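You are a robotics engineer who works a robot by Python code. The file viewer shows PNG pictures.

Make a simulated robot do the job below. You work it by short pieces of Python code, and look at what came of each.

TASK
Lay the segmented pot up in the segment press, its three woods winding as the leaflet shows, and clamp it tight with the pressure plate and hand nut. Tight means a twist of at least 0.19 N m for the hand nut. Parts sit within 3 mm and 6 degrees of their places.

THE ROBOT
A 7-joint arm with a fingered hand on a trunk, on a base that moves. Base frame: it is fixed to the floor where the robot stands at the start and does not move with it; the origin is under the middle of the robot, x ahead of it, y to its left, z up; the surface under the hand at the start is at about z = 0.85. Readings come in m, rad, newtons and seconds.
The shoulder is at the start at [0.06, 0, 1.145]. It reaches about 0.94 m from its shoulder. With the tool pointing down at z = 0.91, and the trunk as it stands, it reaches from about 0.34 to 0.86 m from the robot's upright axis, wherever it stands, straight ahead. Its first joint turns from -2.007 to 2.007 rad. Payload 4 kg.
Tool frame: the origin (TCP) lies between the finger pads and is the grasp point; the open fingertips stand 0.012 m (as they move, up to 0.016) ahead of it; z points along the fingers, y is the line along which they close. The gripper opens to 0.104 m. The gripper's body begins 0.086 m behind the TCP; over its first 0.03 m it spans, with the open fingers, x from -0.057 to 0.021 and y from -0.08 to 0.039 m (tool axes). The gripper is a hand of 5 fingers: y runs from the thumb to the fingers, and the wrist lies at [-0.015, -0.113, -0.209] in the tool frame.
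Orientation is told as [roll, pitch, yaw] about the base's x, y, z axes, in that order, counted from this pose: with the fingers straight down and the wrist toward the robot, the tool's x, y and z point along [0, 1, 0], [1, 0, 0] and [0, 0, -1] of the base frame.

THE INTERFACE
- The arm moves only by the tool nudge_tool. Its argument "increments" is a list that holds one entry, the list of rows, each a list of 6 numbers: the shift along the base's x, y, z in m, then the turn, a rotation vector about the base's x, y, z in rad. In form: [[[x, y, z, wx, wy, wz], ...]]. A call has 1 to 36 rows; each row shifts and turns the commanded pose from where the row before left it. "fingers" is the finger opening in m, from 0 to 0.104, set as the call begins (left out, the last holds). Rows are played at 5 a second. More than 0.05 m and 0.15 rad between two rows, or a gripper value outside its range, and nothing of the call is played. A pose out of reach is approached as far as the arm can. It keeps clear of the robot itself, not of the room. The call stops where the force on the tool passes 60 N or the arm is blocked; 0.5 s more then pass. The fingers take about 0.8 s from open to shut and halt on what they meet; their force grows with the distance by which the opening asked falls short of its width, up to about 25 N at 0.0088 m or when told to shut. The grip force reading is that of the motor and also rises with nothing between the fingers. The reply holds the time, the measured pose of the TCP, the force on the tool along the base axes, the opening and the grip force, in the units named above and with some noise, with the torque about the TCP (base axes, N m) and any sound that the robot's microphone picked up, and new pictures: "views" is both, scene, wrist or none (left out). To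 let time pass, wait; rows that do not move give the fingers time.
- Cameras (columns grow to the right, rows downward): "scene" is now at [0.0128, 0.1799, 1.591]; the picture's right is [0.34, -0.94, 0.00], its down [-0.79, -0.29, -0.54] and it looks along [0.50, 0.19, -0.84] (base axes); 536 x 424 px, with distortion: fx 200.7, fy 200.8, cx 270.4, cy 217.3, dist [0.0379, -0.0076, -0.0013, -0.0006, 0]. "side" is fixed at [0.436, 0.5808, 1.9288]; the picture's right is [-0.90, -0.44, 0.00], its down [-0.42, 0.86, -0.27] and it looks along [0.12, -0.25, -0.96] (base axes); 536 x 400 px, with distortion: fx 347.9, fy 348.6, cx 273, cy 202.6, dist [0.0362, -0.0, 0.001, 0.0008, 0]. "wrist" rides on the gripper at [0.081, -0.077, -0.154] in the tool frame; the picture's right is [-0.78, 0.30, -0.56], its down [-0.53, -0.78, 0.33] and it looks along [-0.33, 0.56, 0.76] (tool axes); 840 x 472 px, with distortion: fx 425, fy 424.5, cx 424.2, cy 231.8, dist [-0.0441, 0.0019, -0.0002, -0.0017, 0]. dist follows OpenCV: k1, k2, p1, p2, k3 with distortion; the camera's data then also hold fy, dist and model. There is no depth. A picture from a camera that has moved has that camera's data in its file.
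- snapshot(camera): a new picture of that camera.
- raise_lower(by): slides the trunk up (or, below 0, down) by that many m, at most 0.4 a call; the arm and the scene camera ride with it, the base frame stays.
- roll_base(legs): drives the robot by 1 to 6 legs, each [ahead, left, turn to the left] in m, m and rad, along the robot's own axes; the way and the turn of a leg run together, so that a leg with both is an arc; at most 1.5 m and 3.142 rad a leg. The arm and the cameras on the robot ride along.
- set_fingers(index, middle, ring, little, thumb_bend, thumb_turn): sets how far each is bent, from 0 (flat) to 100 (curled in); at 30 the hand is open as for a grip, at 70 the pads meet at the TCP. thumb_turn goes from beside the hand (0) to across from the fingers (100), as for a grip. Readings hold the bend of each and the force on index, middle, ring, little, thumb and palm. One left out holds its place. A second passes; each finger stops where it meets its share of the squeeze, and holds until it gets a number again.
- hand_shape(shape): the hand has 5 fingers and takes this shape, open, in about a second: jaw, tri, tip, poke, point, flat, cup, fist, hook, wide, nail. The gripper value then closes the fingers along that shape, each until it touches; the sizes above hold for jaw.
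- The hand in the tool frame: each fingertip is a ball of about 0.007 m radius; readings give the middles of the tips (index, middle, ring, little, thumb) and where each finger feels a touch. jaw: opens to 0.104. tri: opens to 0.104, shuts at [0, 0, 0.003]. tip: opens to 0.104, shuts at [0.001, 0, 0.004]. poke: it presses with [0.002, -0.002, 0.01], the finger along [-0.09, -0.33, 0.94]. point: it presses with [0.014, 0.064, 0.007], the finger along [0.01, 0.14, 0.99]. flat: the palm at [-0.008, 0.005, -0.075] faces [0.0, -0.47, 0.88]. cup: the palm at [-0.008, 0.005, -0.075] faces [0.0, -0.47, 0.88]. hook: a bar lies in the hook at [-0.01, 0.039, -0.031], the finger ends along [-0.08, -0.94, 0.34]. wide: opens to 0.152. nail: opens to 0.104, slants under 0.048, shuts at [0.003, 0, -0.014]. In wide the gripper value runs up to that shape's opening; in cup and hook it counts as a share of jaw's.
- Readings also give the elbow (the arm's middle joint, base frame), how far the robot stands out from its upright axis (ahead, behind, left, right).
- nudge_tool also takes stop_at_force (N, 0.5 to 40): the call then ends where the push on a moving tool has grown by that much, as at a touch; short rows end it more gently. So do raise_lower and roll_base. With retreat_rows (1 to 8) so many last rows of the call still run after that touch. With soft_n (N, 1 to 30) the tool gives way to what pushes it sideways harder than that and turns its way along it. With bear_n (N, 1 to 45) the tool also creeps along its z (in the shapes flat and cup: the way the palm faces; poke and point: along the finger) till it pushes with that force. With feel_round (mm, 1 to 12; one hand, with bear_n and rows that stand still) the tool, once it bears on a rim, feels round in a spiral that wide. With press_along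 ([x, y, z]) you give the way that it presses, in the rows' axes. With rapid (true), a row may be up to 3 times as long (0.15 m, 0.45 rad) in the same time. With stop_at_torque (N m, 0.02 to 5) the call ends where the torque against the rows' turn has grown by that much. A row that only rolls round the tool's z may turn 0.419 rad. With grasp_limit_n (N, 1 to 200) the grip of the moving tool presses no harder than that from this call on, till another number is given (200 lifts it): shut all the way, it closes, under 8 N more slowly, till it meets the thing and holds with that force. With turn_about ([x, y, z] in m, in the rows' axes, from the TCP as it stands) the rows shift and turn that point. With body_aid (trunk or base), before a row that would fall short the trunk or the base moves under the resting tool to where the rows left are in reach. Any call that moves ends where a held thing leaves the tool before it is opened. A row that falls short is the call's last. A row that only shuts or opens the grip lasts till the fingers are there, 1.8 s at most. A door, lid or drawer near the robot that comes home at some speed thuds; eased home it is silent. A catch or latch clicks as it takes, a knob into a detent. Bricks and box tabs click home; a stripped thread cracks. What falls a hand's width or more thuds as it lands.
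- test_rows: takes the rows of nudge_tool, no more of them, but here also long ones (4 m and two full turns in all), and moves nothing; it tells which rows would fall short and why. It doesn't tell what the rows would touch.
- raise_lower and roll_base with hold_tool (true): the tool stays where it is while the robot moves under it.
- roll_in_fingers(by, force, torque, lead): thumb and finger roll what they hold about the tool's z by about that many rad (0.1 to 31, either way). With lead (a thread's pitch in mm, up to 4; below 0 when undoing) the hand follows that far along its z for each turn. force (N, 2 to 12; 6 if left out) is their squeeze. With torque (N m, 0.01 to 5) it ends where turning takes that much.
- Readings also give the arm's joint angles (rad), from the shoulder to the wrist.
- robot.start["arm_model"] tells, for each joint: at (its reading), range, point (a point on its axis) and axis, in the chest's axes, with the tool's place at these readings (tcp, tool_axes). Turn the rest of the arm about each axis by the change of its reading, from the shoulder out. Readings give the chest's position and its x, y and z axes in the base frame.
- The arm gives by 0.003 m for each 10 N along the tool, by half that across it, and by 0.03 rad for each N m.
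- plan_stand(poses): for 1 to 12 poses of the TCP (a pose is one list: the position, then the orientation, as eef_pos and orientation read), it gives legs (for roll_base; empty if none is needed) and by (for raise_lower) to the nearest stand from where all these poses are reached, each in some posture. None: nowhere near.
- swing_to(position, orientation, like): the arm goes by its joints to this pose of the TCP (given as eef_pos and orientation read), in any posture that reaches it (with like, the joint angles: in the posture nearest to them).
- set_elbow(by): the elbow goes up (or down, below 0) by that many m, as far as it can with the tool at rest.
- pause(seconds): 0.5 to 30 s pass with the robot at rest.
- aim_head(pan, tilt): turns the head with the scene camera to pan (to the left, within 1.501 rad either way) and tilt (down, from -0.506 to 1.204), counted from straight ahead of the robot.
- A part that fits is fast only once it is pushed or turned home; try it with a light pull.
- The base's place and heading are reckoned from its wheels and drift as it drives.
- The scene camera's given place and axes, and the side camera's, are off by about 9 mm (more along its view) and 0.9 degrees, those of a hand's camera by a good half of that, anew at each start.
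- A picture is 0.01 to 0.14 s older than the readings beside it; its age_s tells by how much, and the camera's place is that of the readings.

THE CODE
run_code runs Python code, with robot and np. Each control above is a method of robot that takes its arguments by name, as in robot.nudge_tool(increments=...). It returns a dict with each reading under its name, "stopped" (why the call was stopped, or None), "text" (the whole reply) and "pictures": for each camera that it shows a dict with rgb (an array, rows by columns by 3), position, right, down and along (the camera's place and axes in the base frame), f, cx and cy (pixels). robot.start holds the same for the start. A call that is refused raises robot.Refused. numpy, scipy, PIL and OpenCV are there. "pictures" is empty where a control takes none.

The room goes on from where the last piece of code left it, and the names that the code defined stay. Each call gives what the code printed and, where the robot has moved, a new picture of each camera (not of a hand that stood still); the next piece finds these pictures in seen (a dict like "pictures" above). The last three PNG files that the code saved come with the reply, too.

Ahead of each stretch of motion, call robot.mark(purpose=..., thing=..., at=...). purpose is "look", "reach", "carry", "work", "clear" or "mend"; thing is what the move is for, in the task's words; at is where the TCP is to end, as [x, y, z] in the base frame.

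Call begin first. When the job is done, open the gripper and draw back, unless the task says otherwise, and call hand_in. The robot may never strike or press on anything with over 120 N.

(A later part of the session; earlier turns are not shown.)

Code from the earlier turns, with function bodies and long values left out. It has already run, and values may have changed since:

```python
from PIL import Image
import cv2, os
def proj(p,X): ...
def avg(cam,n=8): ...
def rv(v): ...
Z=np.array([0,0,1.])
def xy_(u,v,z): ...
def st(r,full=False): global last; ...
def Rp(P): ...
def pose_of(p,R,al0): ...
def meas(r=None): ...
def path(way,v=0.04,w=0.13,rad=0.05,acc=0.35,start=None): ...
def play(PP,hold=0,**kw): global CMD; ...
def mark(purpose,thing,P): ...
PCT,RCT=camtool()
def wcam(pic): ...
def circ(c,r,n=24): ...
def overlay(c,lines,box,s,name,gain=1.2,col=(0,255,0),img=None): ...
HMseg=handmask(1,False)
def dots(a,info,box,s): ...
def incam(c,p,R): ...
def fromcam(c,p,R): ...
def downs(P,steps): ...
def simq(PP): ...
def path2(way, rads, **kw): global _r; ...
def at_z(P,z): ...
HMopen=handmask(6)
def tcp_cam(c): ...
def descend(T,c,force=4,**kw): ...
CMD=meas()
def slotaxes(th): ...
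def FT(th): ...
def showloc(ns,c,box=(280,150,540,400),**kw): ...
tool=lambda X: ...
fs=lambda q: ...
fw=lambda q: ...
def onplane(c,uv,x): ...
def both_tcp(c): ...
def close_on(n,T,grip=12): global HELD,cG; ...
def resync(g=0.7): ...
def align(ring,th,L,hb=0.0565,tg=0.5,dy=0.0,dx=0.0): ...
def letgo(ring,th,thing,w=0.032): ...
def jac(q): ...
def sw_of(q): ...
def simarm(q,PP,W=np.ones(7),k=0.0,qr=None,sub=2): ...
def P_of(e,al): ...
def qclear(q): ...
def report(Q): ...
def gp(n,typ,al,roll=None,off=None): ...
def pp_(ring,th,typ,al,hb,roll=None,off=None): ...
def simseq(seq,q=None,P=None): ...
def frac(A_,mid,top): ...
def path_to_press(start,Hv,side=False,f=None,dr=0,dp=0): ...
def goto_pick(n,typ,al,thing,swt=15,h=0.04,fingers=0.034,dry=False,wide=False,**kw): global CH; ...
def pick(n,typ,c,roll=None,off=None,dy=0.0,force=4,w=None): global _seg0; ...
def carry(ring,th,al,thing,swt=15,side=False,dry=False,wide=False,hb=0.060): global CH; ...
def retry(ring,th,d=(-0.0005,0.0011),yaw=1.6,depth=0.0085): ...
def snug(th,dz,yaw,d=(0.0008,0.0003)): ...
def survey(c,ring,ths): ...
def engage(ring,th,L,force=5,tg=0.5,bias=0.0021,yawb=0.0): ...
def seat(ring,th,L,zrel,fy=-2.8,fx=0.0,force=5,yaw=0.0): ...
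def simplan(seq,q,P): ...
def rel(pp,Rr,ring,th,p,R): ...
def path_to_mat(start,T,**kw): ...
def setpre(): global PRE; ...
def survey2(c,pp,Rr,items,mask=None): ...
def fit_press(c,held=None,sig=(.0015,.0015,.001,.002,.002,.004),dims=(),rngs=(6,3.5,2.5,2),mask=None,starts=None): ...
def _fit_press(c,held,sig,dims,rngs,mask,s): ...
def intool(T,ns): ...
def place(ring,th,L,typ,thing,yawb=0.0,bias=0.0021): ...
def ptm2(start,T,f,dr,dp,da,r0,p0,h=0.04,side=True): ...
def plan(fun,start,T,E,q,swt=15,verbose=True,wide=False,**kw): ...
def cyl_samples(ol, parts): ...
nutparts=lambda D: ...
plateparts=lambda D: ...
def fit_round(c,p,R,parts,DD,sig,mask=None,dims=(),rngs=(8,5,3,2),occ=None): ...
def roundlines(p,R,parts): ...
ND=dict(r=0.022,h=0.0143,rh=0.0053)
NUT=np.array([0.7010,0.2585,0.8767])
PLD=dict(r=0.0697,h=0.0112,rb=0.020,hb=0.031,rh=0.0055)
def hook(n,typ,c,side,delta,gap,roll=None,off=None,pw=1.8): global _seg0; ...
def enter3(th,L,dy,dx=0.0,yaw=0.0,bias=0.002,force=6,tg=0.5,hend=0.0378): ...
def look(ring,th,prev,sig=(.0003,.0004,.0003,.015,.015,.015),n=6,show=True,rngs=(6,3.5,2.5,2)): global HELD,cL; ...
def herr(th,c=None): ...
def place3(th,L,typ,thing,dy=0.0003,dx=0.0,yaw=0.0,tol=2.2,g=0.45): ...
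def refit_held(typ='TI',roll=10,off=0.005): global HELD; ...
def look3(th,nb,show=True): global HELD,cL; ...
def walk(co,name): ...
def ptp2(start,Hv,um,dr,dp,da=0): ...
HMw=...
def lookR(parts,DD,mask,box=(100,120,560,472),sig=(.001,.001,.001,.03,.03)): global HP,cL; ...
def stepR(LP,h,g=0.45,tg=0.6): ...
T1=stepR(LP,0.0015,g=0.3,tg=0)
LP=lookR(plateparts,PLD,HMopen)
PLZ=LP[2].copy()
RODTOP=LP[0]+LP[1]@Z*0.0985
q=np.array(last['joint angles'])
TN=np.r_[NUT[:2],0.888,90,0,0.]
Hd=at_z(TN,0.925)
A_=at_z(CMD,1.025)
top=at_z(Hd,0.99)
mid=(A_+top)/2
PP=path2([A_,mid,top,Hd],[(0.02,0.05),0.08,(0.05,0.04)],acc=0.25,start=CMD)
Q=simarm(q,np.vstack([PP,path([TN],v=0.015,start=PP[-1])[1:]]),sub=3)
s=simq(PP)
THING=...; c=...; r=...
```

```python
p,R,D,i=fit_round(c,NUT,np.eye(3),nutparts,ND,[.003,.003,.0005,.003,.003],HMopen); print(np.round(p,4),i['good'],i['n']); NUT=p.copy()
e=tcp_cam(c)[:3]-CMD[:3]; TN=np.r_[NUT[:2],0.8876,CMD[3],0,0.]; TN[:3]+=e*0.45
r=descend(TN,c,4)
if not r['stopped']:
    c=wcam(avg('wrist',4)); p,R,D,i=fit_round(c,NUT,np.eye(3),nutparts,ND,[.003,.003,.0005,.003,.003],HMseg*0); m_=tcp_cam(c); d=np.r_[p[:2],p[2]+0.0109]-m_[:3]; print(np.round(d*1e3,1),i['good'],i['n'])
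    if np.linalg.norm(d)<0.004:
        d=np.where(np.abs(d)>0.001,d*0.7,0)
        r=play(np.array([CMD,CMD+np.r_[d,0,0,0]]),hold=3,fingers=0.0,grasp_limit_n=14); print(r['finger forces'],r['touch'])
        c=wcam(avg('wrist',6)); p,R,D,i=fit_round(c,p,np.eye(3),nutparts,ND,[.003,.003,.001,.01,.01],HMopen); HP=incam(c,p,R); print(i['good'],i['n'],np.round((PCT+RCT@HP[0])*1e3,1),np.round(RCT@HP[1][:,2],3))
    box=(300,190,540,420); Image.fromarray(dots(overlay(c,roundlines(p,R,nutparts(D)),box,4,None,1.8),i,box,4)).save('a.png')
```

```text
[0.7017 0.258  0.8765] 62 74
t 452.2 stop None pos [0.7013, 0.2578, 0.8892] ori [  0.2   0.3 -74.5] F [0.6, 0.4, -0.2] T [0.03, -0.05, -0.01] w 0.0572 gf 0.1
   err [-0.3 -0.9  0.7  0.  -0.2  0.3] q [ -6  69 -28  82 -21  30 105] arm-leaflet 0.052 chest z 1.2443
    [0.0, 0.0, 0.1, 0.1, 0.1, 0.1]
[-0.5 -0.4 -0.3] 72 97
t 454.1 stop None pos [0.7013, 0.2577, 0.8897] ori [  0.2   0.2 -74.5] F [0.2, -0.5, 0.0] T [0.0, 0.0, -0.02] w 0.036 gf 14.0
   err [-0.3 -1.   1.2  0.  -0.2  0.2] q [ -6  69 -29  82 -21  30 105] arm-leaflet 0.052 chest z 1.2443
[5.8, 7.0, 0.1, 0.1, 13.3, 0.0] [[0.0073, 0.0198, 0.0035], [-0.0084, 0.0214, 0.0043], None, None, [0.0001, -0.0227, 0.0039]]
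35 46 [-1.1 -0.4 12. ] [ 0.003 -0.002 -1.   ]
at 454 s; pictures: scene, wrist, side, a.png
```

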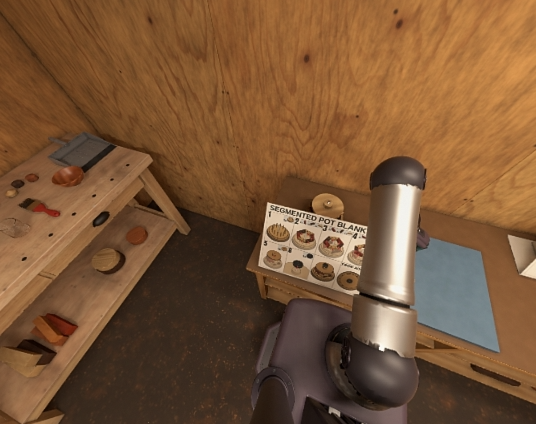

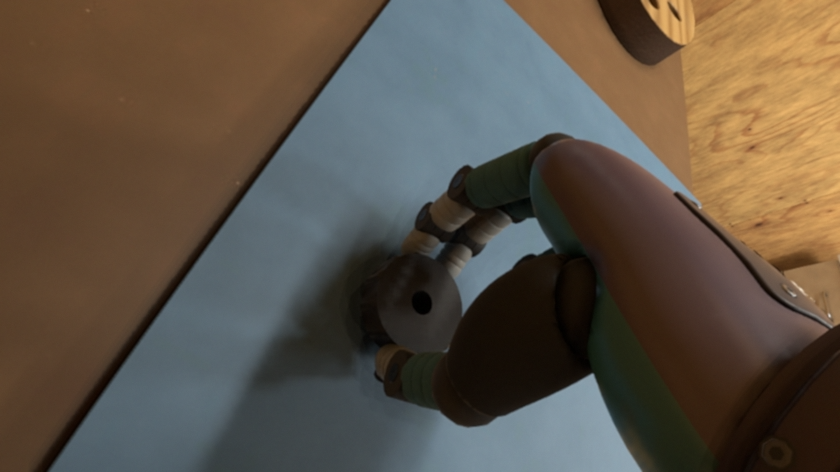

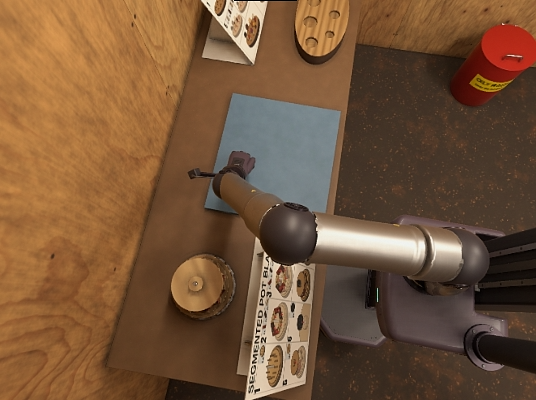

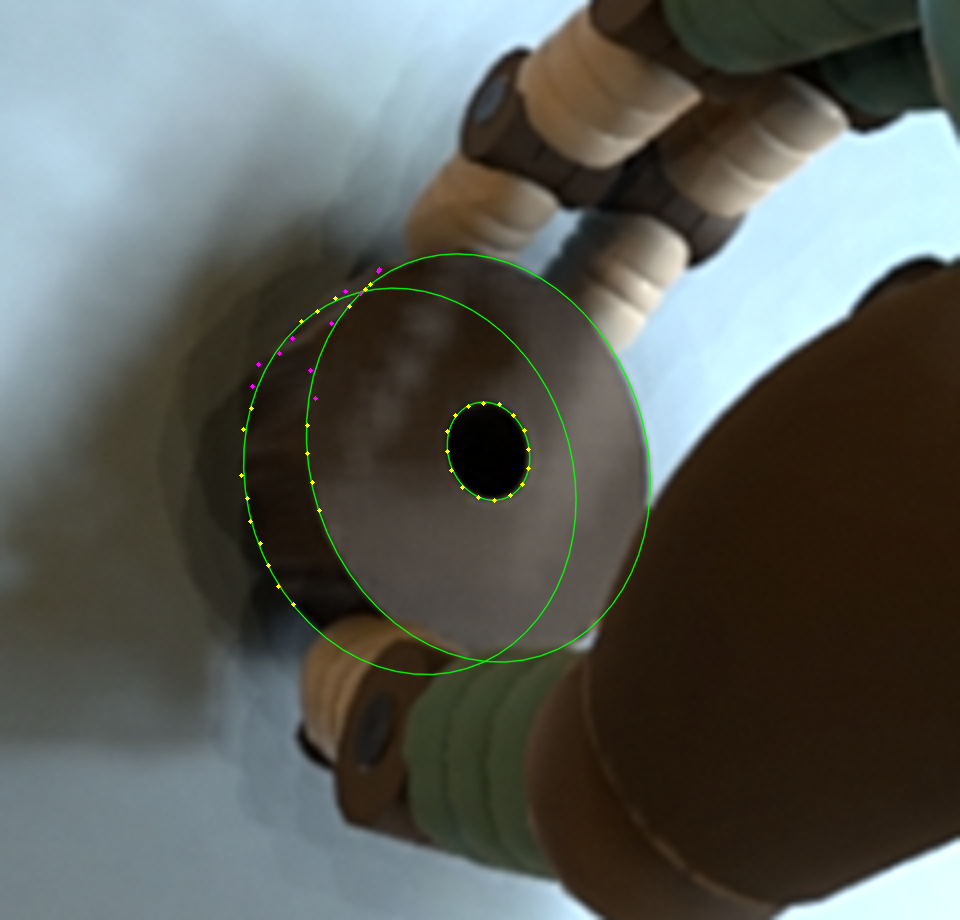

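```python
pt=PCT+RCT@HP[0]; HUB=0.0085
CMD[:3]+=0.5*(tcp_cam(c)[:3]-CMD[:3]); CH=np.array(last['chest position']); q=np.array(last['joint angles'])
Hv=np.r_[0,0,0,110,0,0.]; Hv[:3]=RODTOP+Z*(HUB+0.0075)-Rp(Hv)@pt; E=at_z(Hv,Hv[2]-0.011)
A_=at_z(CMD,0.975); top=at_z(Hv,1.034); mid=(A_+top)/2; mid[:3]=xy_(0.785,0.19,1.03); mid[3]=92
PP=path2([A_,mid,top,Hv],[(0.04,0.05),0.09,(0.035,0.012)],acc=0.25,start=CMD)
turn=np.array([np.r_[E[:3],a_,0,0] for a_ in np.linspace(110,20,8)])
Q=simarm(q,np.vstack([PP,turn]),sub=3); s=simq(PP); print(len(PP),report(Q),s); print(np.round(np.degrees(Q[-8:])).astype(int))
def lookN(show=True,sig=(.001,.001,.001,.03,.03),mask=None):
    global HP,cL
    mask=HMopen if mask is None else mask
    c=cL=wcam(avg('wrist',10)); p,R=fromcam(c,*HP); p,R,D,i=fit_round(c,p,R,nutparts,ND,sig,HMseg,rngs=(5,3,2.5,2)); HP=incam(c,p,R)
    mk=mask.copy(); cv2.fillConvexPoly(mk,cv2.convexHull(np.round(proj(c,p+np.vstack([circ([0,0,0],0.0238),circ([0,0,0.0143],0.0238)])@R.T)).astype(np.int32)),1)
    best=None
    for s_ in ((0,0),(0.002,0),(-0.002,0),(0,0.002),(0,-0.002)):
        o=fit_round(c,PLZ+np.r_[s_,0],np.eye(3),plateparts,PLD,[.003,.003,.0008,.008,.008],mk,rngs=(7,4,2.5,2))
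        if best is None or o[3]['good']>best[3]['good']*1.05: best=o
    pq,Rq,Dq,iq=best; rt=pq+Rq@Z*0.031+Z*0.0104; d=p-R@Z*HUB-rt
    print('nut',i['good'],i['n'],np.round((PCT+RCT@HP[0])*1e3,1),'plate',iq['good'],iq['n'],np.round((pq-PLZ)*1e3,1),np.round(np.degrees(np.cross(Z,Rq[:,2]))[:2],2),'| off',np.round(d*1e3,2),'tilt',np.round(np.degrees(np.cross(Z,R[:,2]))[:2],2))
    if show:
        box=(200,170,540,472); a_=overlay(c,roundlines(p,R,nutparts(D))+roundlines(pq,Rq,plateparts(Dq)),box,3,None,1.5); Image.fromarray(dots(dots(a_,iq,box,3),i,box,3)).save('a.png')
    return pq,Rq,p-R@Z*HUB,R,d
if s.startswith('every') and min(qclear(x) for x in Q)>0.03:
    mark('carry',THING,at_z(Hv,Hv[2]-0.008)); r=play(PP); print(r['finger forces']); LN=lookN()
```

```text
16 sw   19 wrist [ 15 109 171] | clear  50 (end 131) | margin   1 (j7) | min j6  29 | max dq 11 every row is in reach
[[-39  57 -22  77 -23  55 111]
 [-38  60 -22  70 -18  65 117]
 [-36  63 -23  63 -12  75 124]
 [-34  67 -23  56  -7  84 131]
 [-31  70 -23  48  -2  92 140]
 [-28  73 -22  42   4 100 149]
 [-25  76 -22  36   9 105 159]
 [-22  78 -20  32  15 109 171]]
t 457.8 stop None pos [0.6363, 0.6148, 1.016] ori [  0.3   0.1 -54.6] F [0.1, 0.3, 0.3] T [0.01, 0.02, 0.05] w 0.0362 gf 14.2
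   err [-0.4 -0.1  0.6 -0.1 -0.3  0.1] q [-39  55 -22  78 -24  55 111] arm-leaflet 0.129 chest z 1.2435
[7.2, 7.1, 0.0, 0.0, 14.3, 0.0]
nut 54 62 [-1.2 -0.5 11.9] plate 153 195 [ 1.1 -0.3 -0.8] [-0.12  0.14] | off [-0.56  0.78  8.92] tilt [ 0.58 -0.62]
at 458 s; pictures: scene, wrist, side, a.png
```

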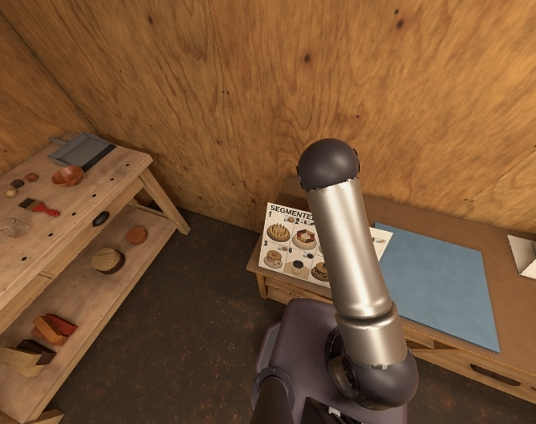

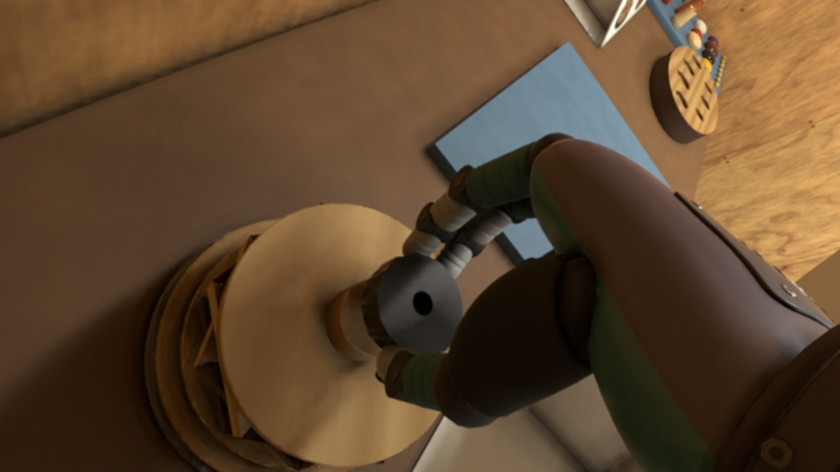

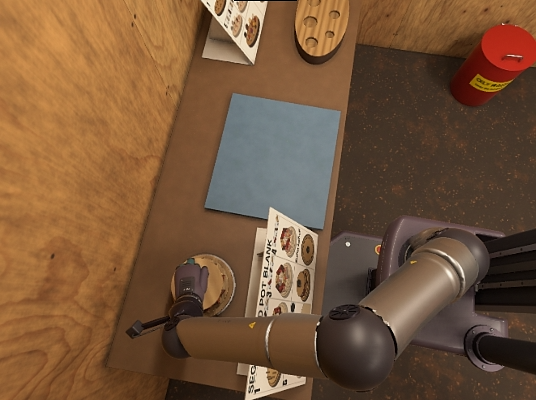

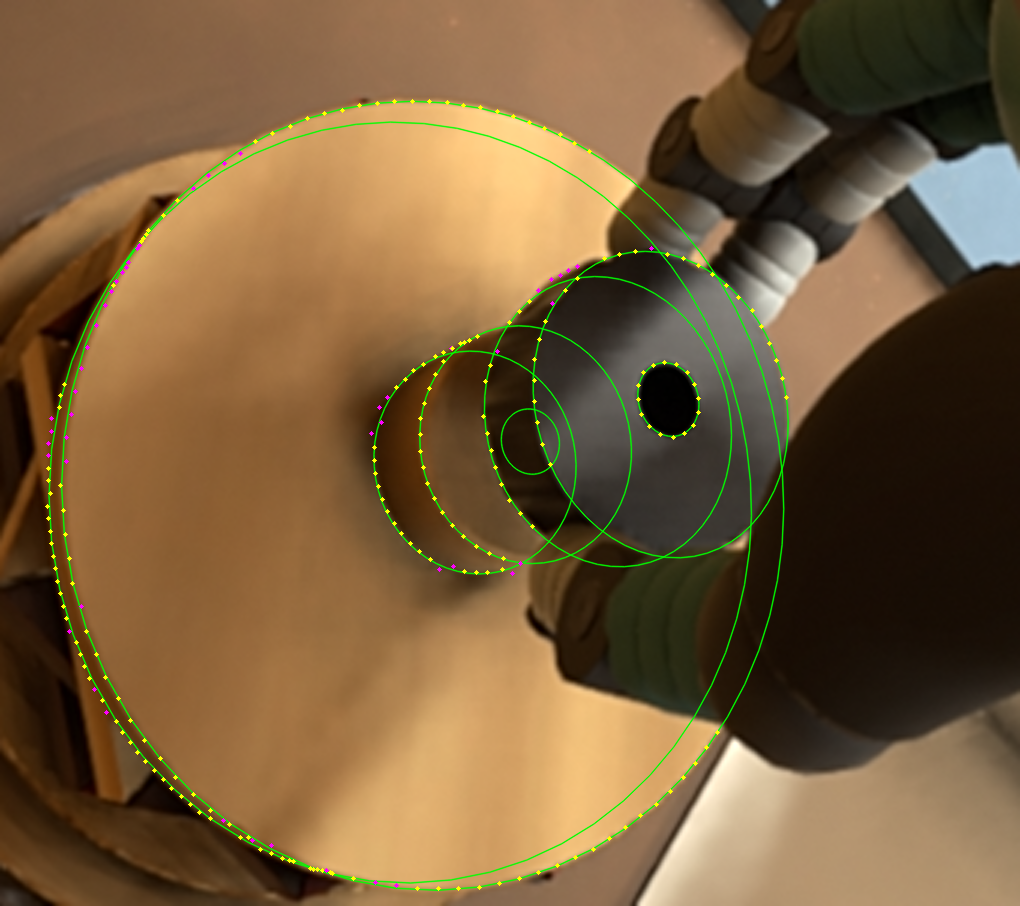

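```python
pq,Rq,p,R,d=LN; LN2=(pq,Rq,p,R,d-np.array([0.00015,0.0003,0]))
T1=stepR(LN2,0.005,g=0.4,tg=0.6)
r=play(np.array([CMD]+downs(T1,[0.002,0.0015]+[0.0012]*9)),stop_at_force=4,hold=1); print(r['finger forces'],r.get('sound'))
print([l for l in r['text'].split('\n') if not any(l.startswith(k) for k in ('fingertips','joint','chest','elbow','stands','robot x','head','trunk','bend'))])
LN=lookN()
```

```text
play [-0.  -0.1  0. ]
  corr [ 0.8 -0.4 -3.9 -0.   0.5 -0.1]
t 460.4 stop stopped in row 10: the force on the tool changed by as much as was asked; the commanded pose now lies on the row's line, as far along as the tool got pos [0.6368, 0.6162, 1.0028] ori [ -0.3  -0.2 -54.7] F [1.0, -2.4, 0.8] T [-0.05, 0.01, 0.0] w 0.0363 gf 14.0
t: 460.4
   err [-0.7  1.7  5.6 -0.2 -0.2 -0.1] q [-39  57 -21  77 -23  55 111] arm-leaflet 0.121 chest z 1.2434
[7.5, 8.4, 0.0, 0.0, 13.7, 0.0] None
['t: 460.4', 'eef_pos: [0.6368, 0.6162, 1.0028]', 'orientation: [-0.006, -0.003, -0.955]', 'contact_force: [1.0, -2.4, 0.8]', 'torque: [-0.05, 0.01, 0.0]', 'gripper_width: 0.0363', 'gripper_force: 14.0', 'shape: tri', 'finger forces: [7.5, 8.4, 0.0, 0.0, 13.7, 0.0]', 'touch: [[0.0066, 0.0199, 0.0037], [-0.0083, 0.0211, 0.0045], -, -, [-0.0008, -0.0236, 0.0035]]', "stopped in row 10: the force on the tool changed by as much as was asked; the commanded pose now lies on the row's line, as far along as the tool got"]
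nut 52 62 [-1.4 -0.3 11.7] plate 146 175 [ 0.7 -0.2  0.4] [ 0.01 -0.17] | off [ 0.72  0.81 -3.5 ] tilt [ 0.12 -0.07]
at 460 s; pictures: scene, wrist, side, a.png
```

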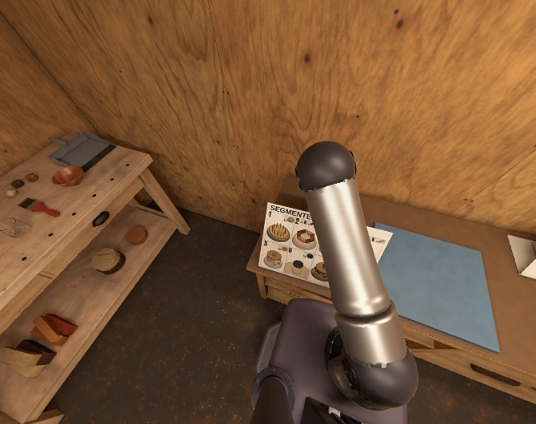

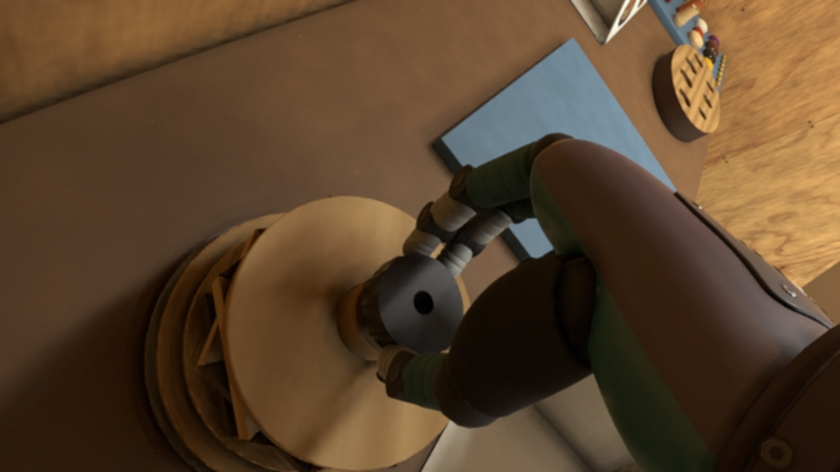

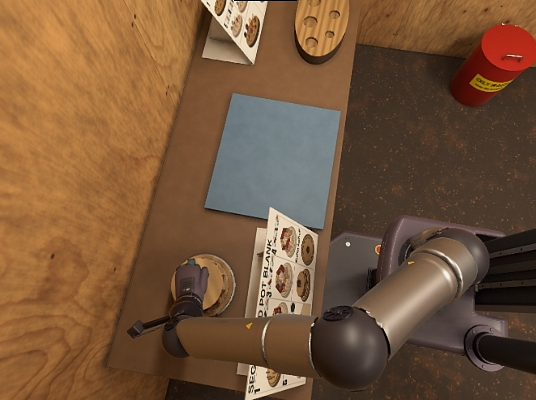

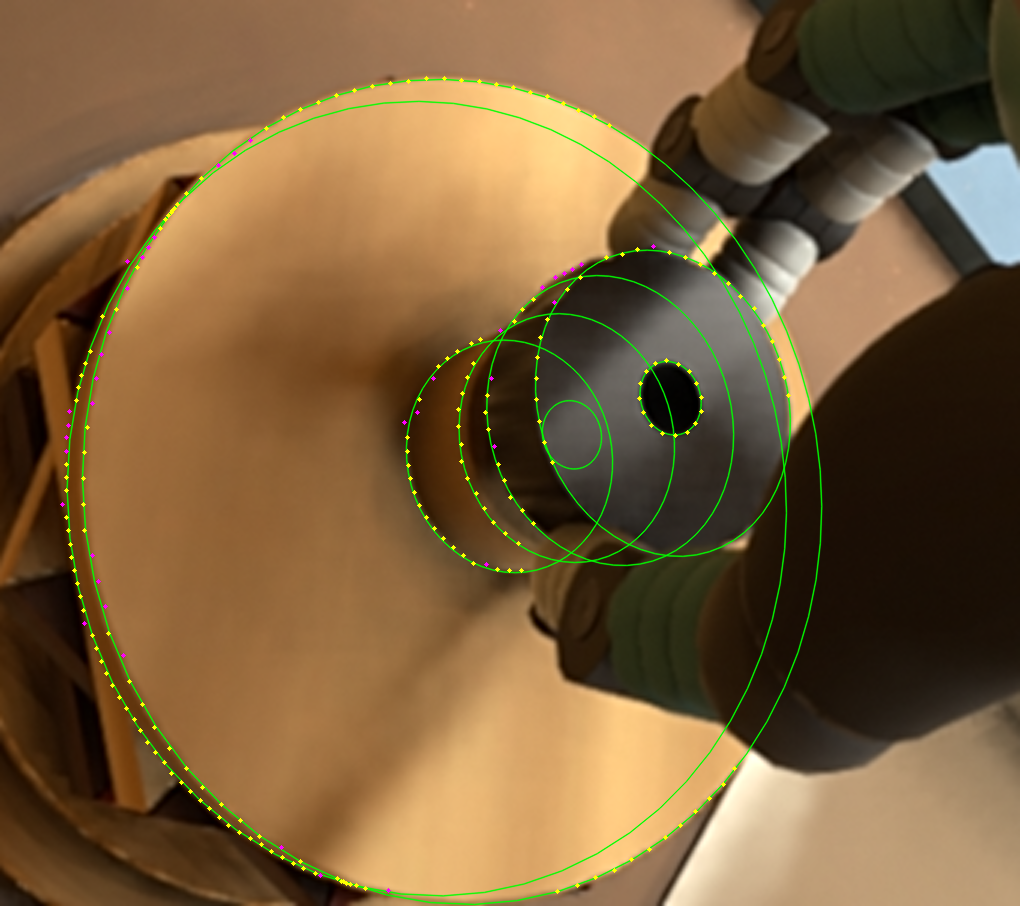

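```python
def brief(r): print([l for l in r['text'].split('\n') if not any(l.startswith(k) for k in ('fingertips','joint','chest','elbow','stands','robot x','head','trunk','bend','shape','eef','orient','t:'))])
def turn_path(P0,ax_tool,a1,step=6.0,shift=np.zeros(3)):
    ctr=P0[:3]+Rp(P0)@ax_tool+shift; n=int(np.ceil(abs(a1-P0[3])/step))+1; t=np.linspace(0,1,n+1); w=np.minimum(1,np.minimum(np.arange(1,n+1),np.arange(n,0,-1))/2.0); t=np.r_[0,np.cumsum(w)/w.sum()]
    PP=[P0.copy()]
    for s_ in t[1:]:
        P=P0.copy(); P[3]=P0[3]+(a1-P0[3])*s_; P[:3]=ctr-Rp(P)@ax_tool; PP.append(P)
    return np.array(PP)
axt=(PCT+RCT@HP[0])*[1,1,0]; z_before=LN[4][2]
CMD[:2]=[0.6375,0.6145]
PP=turn_path(CMD,axt,40,shift=np.array([0.0002,-0.0007,0])); print(len(PP),simq(PP))
mark('work',THING,PP[-1]); r=play(PP,bear_n=3,stop_at_torque=0.15); brief(r); CMD[2]=meas()[2]
LN=lookN()
```

```text
14 every row is in reach
t 463.6 stop None pos [0.6357, 0.6142, 1.0023] ori [  -0.3   -0.3 -124.5] F [-1.0, 0.3, 2.8] T [0.0, 0.0, 0.07] w 0.0366 gf 13.7
   err [-1.7  2.  -0.5 -0.  -0.1 -0.2] q [-27  74 -22  39   6 102 153] arm-leaflet 0.147 chest z 1.2435
['contact_force: [-1.0, 0.3, 2.8]', 'torque: [0.0, 0.0, 0.07]', 'gripper_width: 0.0366', 'gripper_force: 13.7', 'finger forces: [8.1, 8.2, 0.0, 0.0, 13.6, 0.1]', 'touch: [[0.0075, 0.0198, 0.0052], [-0.0078, 0.0208, 0.0039], -, -, [-0.0008, -0.0228, 0.0025]]']
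nut 56 64 [-1.3 -0.4 11.9] plate 134 177 [-1.  -0.5  0.9] [-0.02  0.08] | off [-0.1   0.75 -4.51] tilt [-0.04  0.22]
at 464 s; pictures: scene, wrist, side, a.png
```

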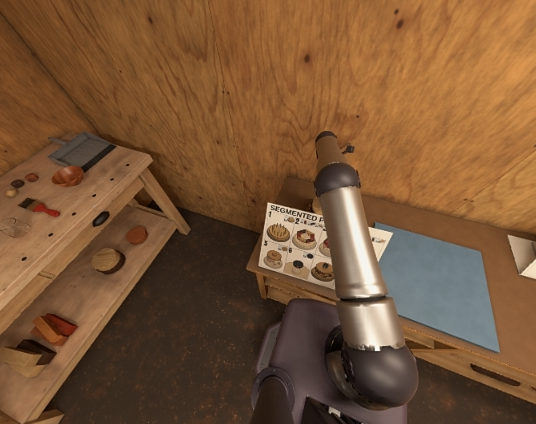

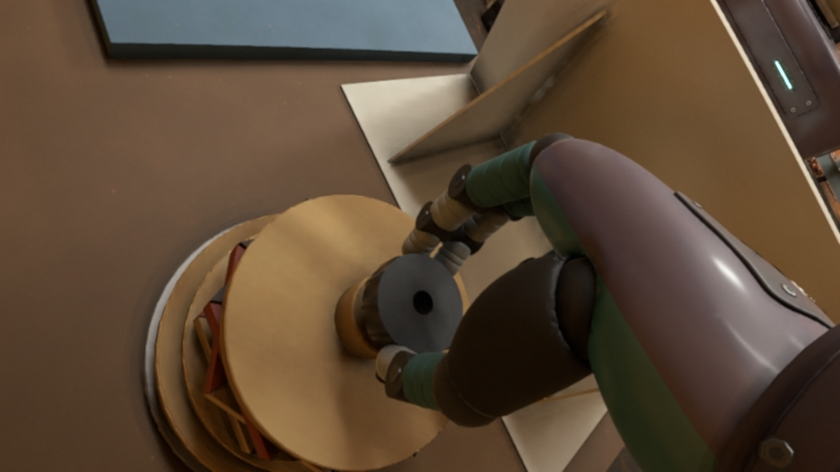

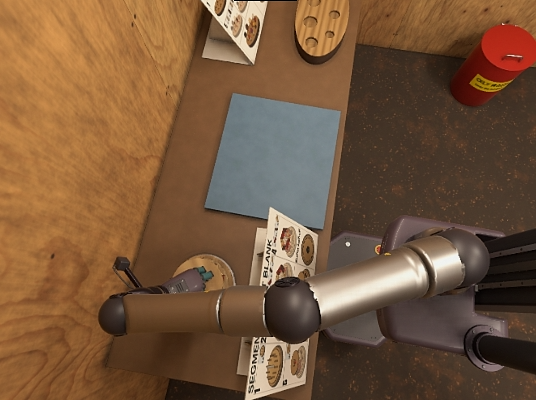

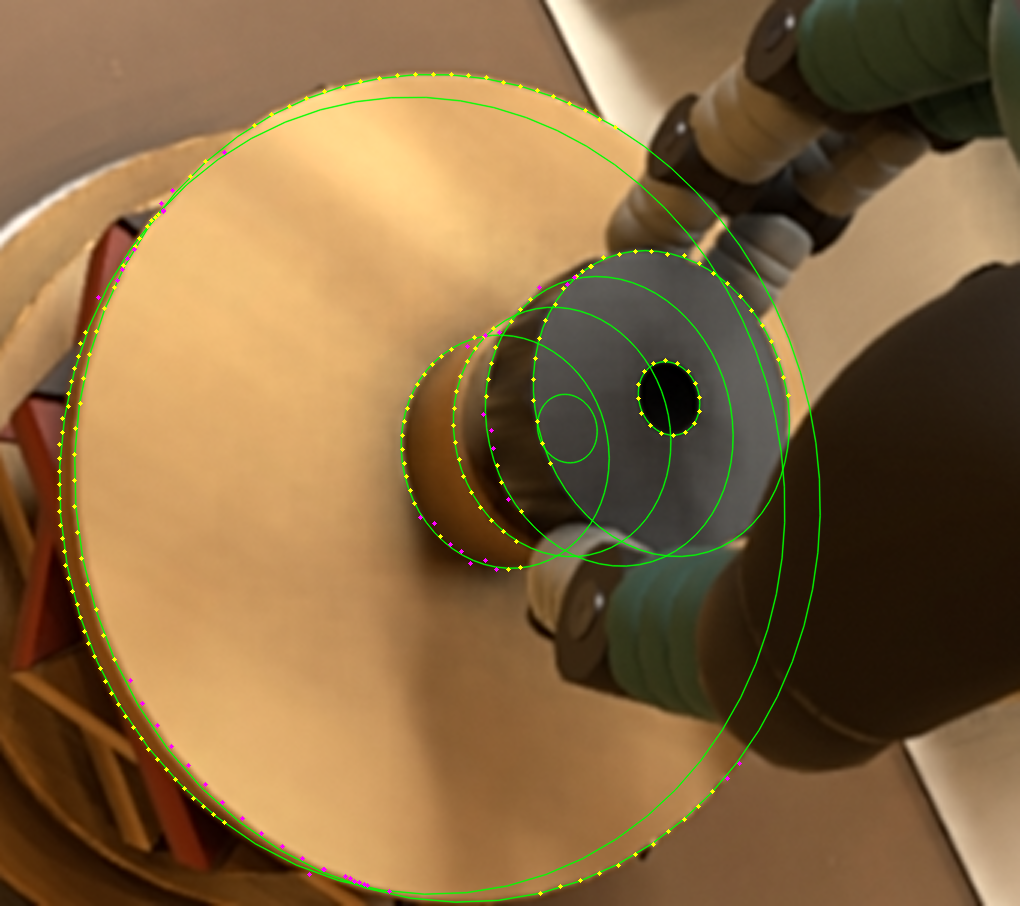

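```python
CH=np.array(last['chest position']); q=np.array(last['joint angles'])
PP=turn_path(CMD,axt,190,step=10); Q=simarm(q,PP,sub=3)
for P,qq in zip(PP,Q): print(round(P[3]),np.round(np.degrees(qq)).astype(int),round(qclear(qq)*1e3),round(sw_of(qq)))
print(simq(PP))
```

```text
40 [-27  74 -22  39   6 102 153] 122 21
45 [-28  73 -22  42   4 100 149] 121 21
55 [-30  71 -23  47   0  94 141] 119 22
65 [-33  69 -23  52  -4  88 135] 118 21
75 [-35  66 -23  58  -8  81 128] 118 21
85 [-36  63 -23  64 -12  74 123] 120 20
95 [-38  61 -23  69 -16  66 117] 123 20
105 [-39  58 -23  75 -20  58 113] 115 19
115 [-40  56 -23  80 -24  50 108] 106 19
125 [-40  53 -23  85 -29  42 103] 97 18
135 [-40  51 -23  89 -33  34  99] 88 17
145 [-39  50 -23  93 -38  26  94] 81 17
155 [-38  48 -22  96 -42  18  89] 76 17
165 [-36  47 -22  99 -47  10  84] 73 16
175 [-32  46 -20 100 -51   3  78] 72 14
185 [-26  45 -15 101 -57  -2  72] 73 10
190 [-21  44 -11 101 -62  -4  69] 73 7
every row is in reach
at 464 s; pictures: scene, wrist, side
```

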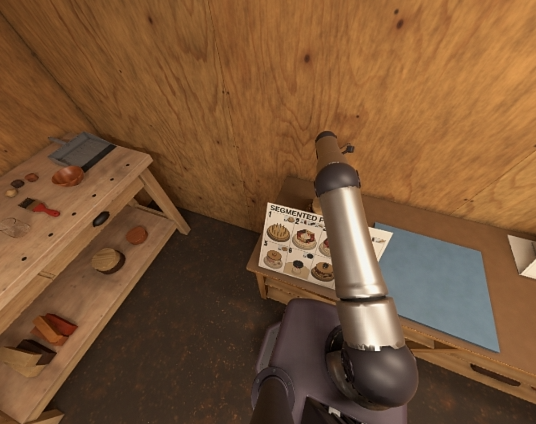

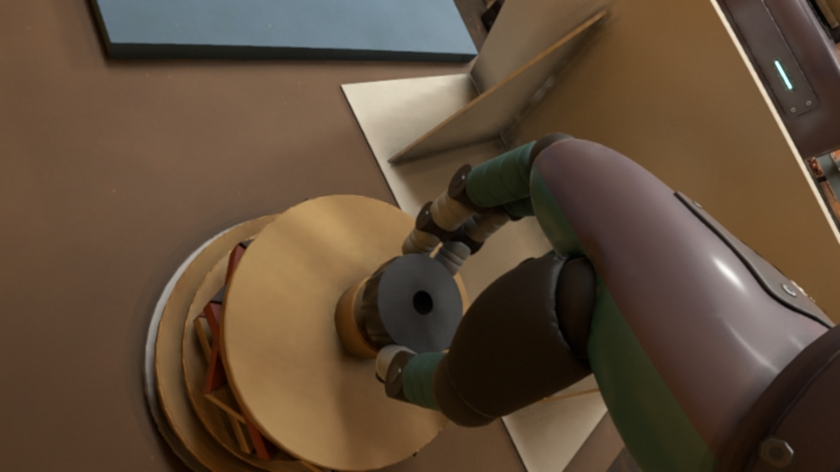

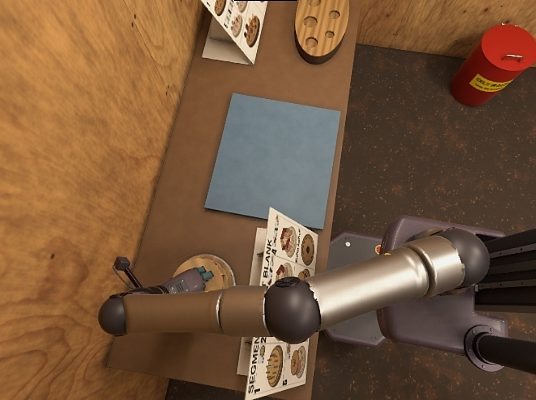

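```python
def nutfit(show=False):
    # nut and plate, both taken as upright
    global HP,NUTW
    c=wcam(avg('wrist',8)); best=None
    for s_ in ((0,0),(0.002,0),(-0.002,0),(0,0.002),(0,-0.002)):
        o=fit_round(c,NUTW+np.r_[s_,0],np.eye(3),nutparts,ND,[.003,.003,.001,.01,.01],HMseg,rngs=(7,4,2.5,2))
        if best is None or o[3]['good']>best[3]['good']*1.05: best=o
    HP=incam(c,best[0],best[1]); return lookN(show,sig=(.0007,.0007,.001,.01,.01))
def stroke(a0=165,a1=30,torque=0.13,grip=14):
    global LN,NUTW
    NUTW=LN[2]+Z*HUB
    PP=turn_path(CMD,axt,a0,step=8.3); mark('work',THING,PP[-1]); r=play(np.vstack([PP[:1],PP]),fingers=0.056); print('   ',r['finger forces'])
    LN=nutfit(); m_=tcp_cam(cL); d=LN[2]+Z*HUB-Rp(m_)@(axt+[0,0,0.011])-m_[:3]; print('   to centre',np.round(d*1e3,1))
    if np.linalg.norm(d)>0.005: return False
    d=np.where(np.abs(d)>0.0008,d*0.7,0)
    r=play(np.array([CMD,CMD+np.r_[d,0,0,0]]),hold=2,fingers=0.0,grasp_limit_n=grip); print('   ',r['finger forces'],r.get('mean force'))
    F=np.array(r.get('mean force') or r['contact_force'])*[1,1,0]
    PP=turn_path(CMD,axt,a1,step=7.5,shift=np.where(np.abs(F)>1.2,F*0.0003,0)); mark('work',THING,PP[-1]); r=play(PP,bear_n=2,stop_at_torque=torque); brief(r); CMD[2]=meas()[2]
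    NUTW=LN[2]+Z*HUB; LN=nutfit(True); return not r['stopped']
print(stroke())
```

```text
t 469.4 stop None pos [0.6365, 0.6165, 1.0012] ori [-0.5 -0.1  0.4] F [-0.1, -0.2, -0.4] T [0.01, 0.0, 0.02] w 0.0559 gf 0.0
   err [-0.2  1.9 -1.1 -0.1  0.2  0.1] q [-36  47 -22  98 -44  10  81] arm-leaflet 0.078 chest z 1.2435
    [0.0, 0.0, 0.1, 0.1, 0.1, 0.0]
nut 53 61 [-0.7 -0.   9.9] plate 157 174 [ 0.7  0.6 -0.7] [-0.21 -0.01] | off [ 0.23  1.   -3.67] tilt [0.26 0.15]
   to centre [0.2 0.7 1.1]
t 471.4 stop None pos [0.6361, 0.6152, 1.0022] ori [-0.4 -0.1  0.4] F [0.6, 0.7, 0.2] T [0.02, 0.01, 0.01] w 0.0366 gf 14.1
   err [-0.6  0.6 -0.8 -0.1  0.1  0.1] q [-36  47 -22  99 -44  10  81] arm-leaflet 0.079 chest z 1.2435
    [6.3, 6.8, 0.0, 0.0, 13.2, 0.0] [-0.15, 0.16, -0.08]
t 475.7 stop None pos [0.6349, 0.6153, 1.0018] ori [  -0.3    0.  -134.3] F [-0.7, 2.7, 2.1] T [-0.02, 0.01, 0.05] w 0.037 gf 14.1
   err [-2.3  3.3 -1.2  0.2 -0.1  0.2] q [-25  76 -25  36  14 106 160] arm-leaflet 0.143 chest z 1.2435
['contact_force: [-0.7, 2.7, 2.1]', 'torque: [-0.02, 0.01, 0.05]', 'gripper_width: 0.037', 'gripper_force: 14.1', 'finger forces: [5.9, 7.3, 0.0, 0.0, 13.8, 0.0]', 'touch: [[0.0054, 0.0203, 0.0043], [-0.0084, 0.0208, 0.0035], -, -, [-0.0013, -0.0232, 0.0028]]']
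nut 56 65 [-1.6 -0.4 11. ] plate 138 174 [ 0.2 -2.  -0.5] [-0.09  0.05] | off [ 0.23  0.85 -4.79] tilt [0.12 0.01]
True
at 476 s; pictures: scene, wrist, side, a.png
```

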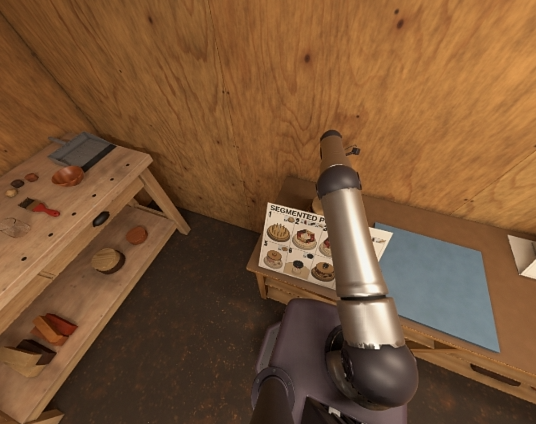

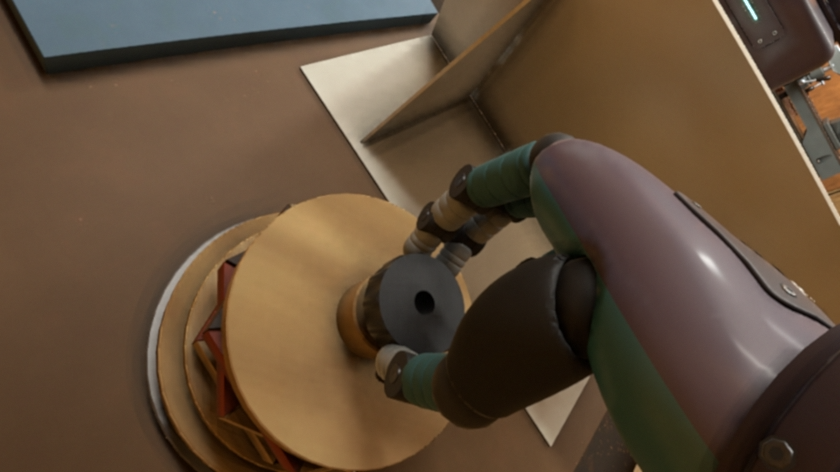

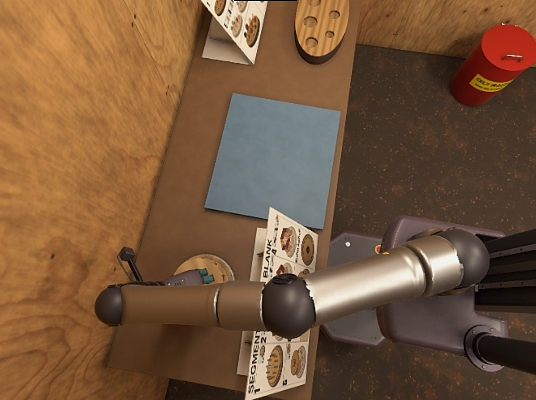

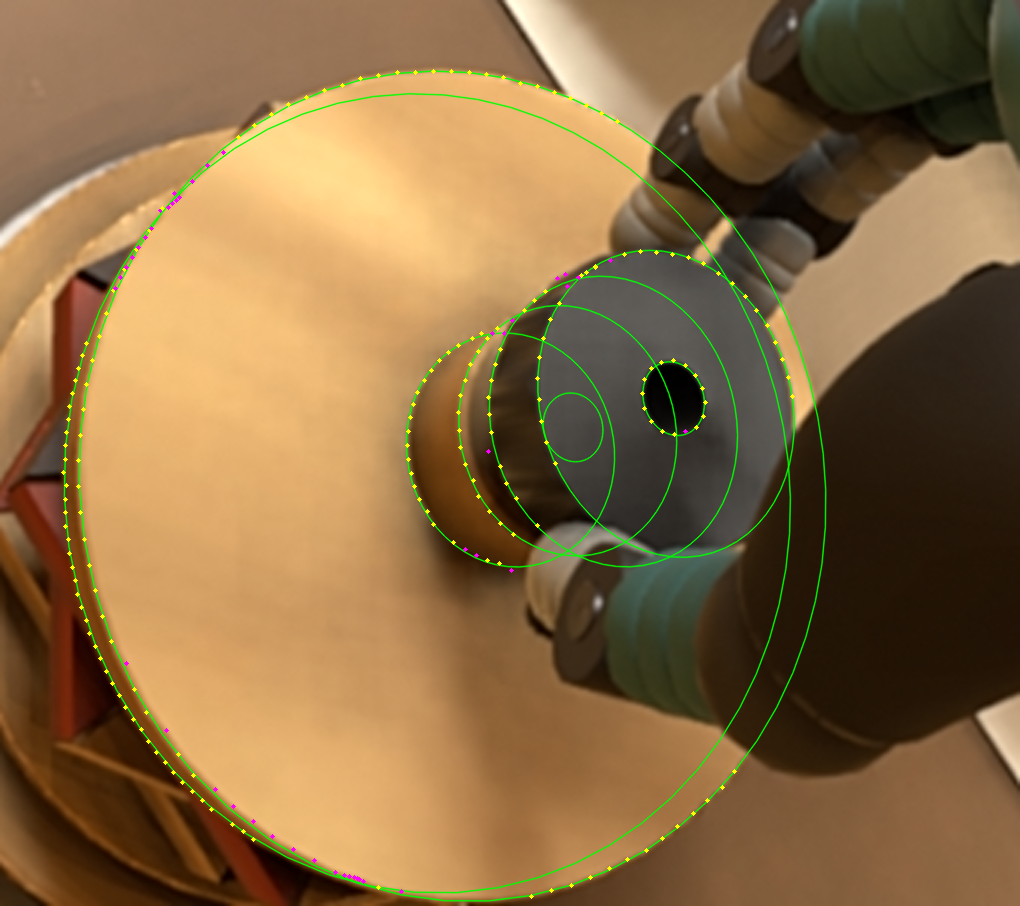

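```python
AXW=None
def axis_height(c=None):
    # nut's height over the boss with both axes tied together
    pq,Rq,p,R,d=LN; ray=(p+Z*0.02-cL['position']); ray/=-ray[2]
    dl=d[:2]-np.array([0.0002,0.0007]); t=(dl@ray[:2])/(ray[:2]@ray[:2]); return d[2]*1e3, (d[2]+t)*1e3
CTR=CMD[:3]+Rp(CMD)@axt
def spath(a0,a1,step):
    n=int(np.ceil(abs(a1-a0)/step))+1; w=np.minimum(1,np.minimum(np.arange(1,n+1),np.arange(n,0,-1))/2.0); t=np.r_[0,np.cumsum(w)/w.sum()]; PP=[CMD.copy()]
    for s_ in t[1:]:
        P=CMD.copy(); P[3]=a0+(a1-a0)*s_; P[:2]=(CTR-Rp(P)@axt+np.array([-0.0010,0.0017,0])*np.clip((165-P[3])/135,0,1.1))[:2]; PP.append(P)
    return np.array(PP)
def stroke(a0=170,a1=28,torque=0.13,grip=14,step=8.0):
    global LN,NUTW
    NUTW=LN[2]+Z*HUB
    PP=spath(CMD[3],a0,8.4); mark('work',THING,PP[-1]); r=play(np.vstack([PP[:1],PP]),fingers=0.056)
    LN=nutfit(); m_=tcp_cam(cL); d=LN[2]+Z*HUB-Rp(m_)@(axt+[0,0,0.011])-m_[:3]; print('   to centre',np.round(d*1e3,1),'height',np.round(axis_height(),2))
    if np.linalg.norm(d)>0.005 or r['stopped']: return False
    dz=d[2]*0.7 if abs(d[2])>0.0008 else 0
    PP=spath(CMD[3],a1,step); PP[1:,2]+=dz; P0=PP[0]+[0,0,dz,0,0,0]
    r=play(np.vstack([PP[:1],P0,P0,PP[1:]]),fingers=0.0,grasp_limit_n=grip,bear_n=1.5,stop_at_torque=torque); brief(r); CMD[2]=meas()[2]
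    NUTW=LN[2]+Z*HUB; LN=nutfit(True); print('   height',np.round(axis_height(),2)); return not r['stopped']
print(axis_height())
for k in range(2):
    if not stroke(): break
```

```text
(np.float64(-4.788843139267085), np.float64(-4.830252216469786))
t 480.9 stop None pos [0.6359, 0.615, 1.0006] ori [-0.6  0.   5.6] F [-1.2, -0.4, -0.4] T [0.02, -0.02, 0.04] w 0.0556 gf 0.1
   err [-0.6  0.4 -1.2  0.1  0.3  0.2] q [-35  47 -23 100 -41   6  74] arm-leaflet 0.077 chest z 1.2435
nut 50 64 [-0.3  0.6  9.6] plate 154 173 [ 1.8  0.2 -0.9] [-0.22  0.04] | off [ 0.42  0.8  -4.6 ] tilt [ 0.18 -0.08]
   to centre [0.7 1.2 1.4] height [-4.6  -4.46]
t 487.0 stop None pos [0.6346, 0.6162, 1.0005] ori [  -0.2   -0.3 -136.1] F [-0.8, 3.2, 1.9] T [0.06, -0.02, 0.02] w 0.0363 gf 13.7
   err [-1.6  2.5 -2.3  0.4 -0.2 -0.1] q [-26  77 -29  35  18 107 161] arm-leaflet 0.139 chest z 1.243
['contact_force: [-0.8, 3.2, 1.9]', 'torque: [0.06, -0.02, 0.02]', 'gripper_width: 0.0363', 'gripper_force: 13.7', 'finger forces: [6.5, 6.0, 0.1, 0.1, 14.5, 0.1]', 'touch: [[0.0089, 0.0209, 0.0047], [-0.0075, 0.02, 0.0038], -, -, [0.0018, -0.0229, 0.0032]]']
nut 55 67 [ 0.6 -0.5 10.5] plate 144 176 [-0.7 -0.8 -1.8] [-0.   -0.01] | off [ 0.61  0.91 -5.05] tilt [ 0.12 -0.14]
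   height [-5.05 -5.61]
t 492.1 stop None pos [0.6363, 0.6148, 1.0002] ori [-0.4  0.   5.7] F [0.2, -0.1, 0.4] T [0.01, 0.0, 0.03] w 0.0569 gf 0.0
   err [-0.2  0.2 -0.3  0.2  0.1  0.2] q [-36  47 -24 100 -36   5  69] arm-leaflet 0.076 chest z 1.2445
nut 54 65 [-0.6  0.7 10.7] plate 149 170 [ 2.3 -0.7 -0.3] [-0.11 -0.01] | off [ 0.71  0.77 -5.45] tilt [ 0.13 -0.13]
   to centre [0.9 0.9 0.3] height [-5.45 -4.97]
t 498.4 stop None pos [0.6351, 0.616, 0.9989] ori [  -0.3   -0.1 -136.3] F [-1.0, 2.4, 2.4] T [0.0, -0.02, -0.03] w 0.0361 gf 14.2
   err [-1.1  2.3 -1.6  0.2  0.   0.1] q [-27  78 -32  36  21 107 160] arm-leaflet 0.138 chest z 1.2446
['contact_force: [-1.0, 2.4, 2.4]', 'torque: [0.0, -0.02, -0.03]', 'gripper_width: 0.0361', 'gripper_force: 14.2', 'finger forces: [6.5, 6.8, 0.0, 0.1, 14.0, 0.0]', 'touch: [[0.0078, 0.0201, 0.0041], [-0.0084, 0.0205, 0.0043], -, -, [0.0014, -0.024, 0.0025]]']
nut 57 66 [ 0.5 -0.6  9.6] plate 144 173 [-0.2 -1.6 -0.6] [-0.11 -0.01] | off [ 0.7   0.72 -5.55] tilt [-0.22 -0.47]
   height [-5.55 -6.24]
at 498 s; pictures: scene, wrist, side, a.png
```

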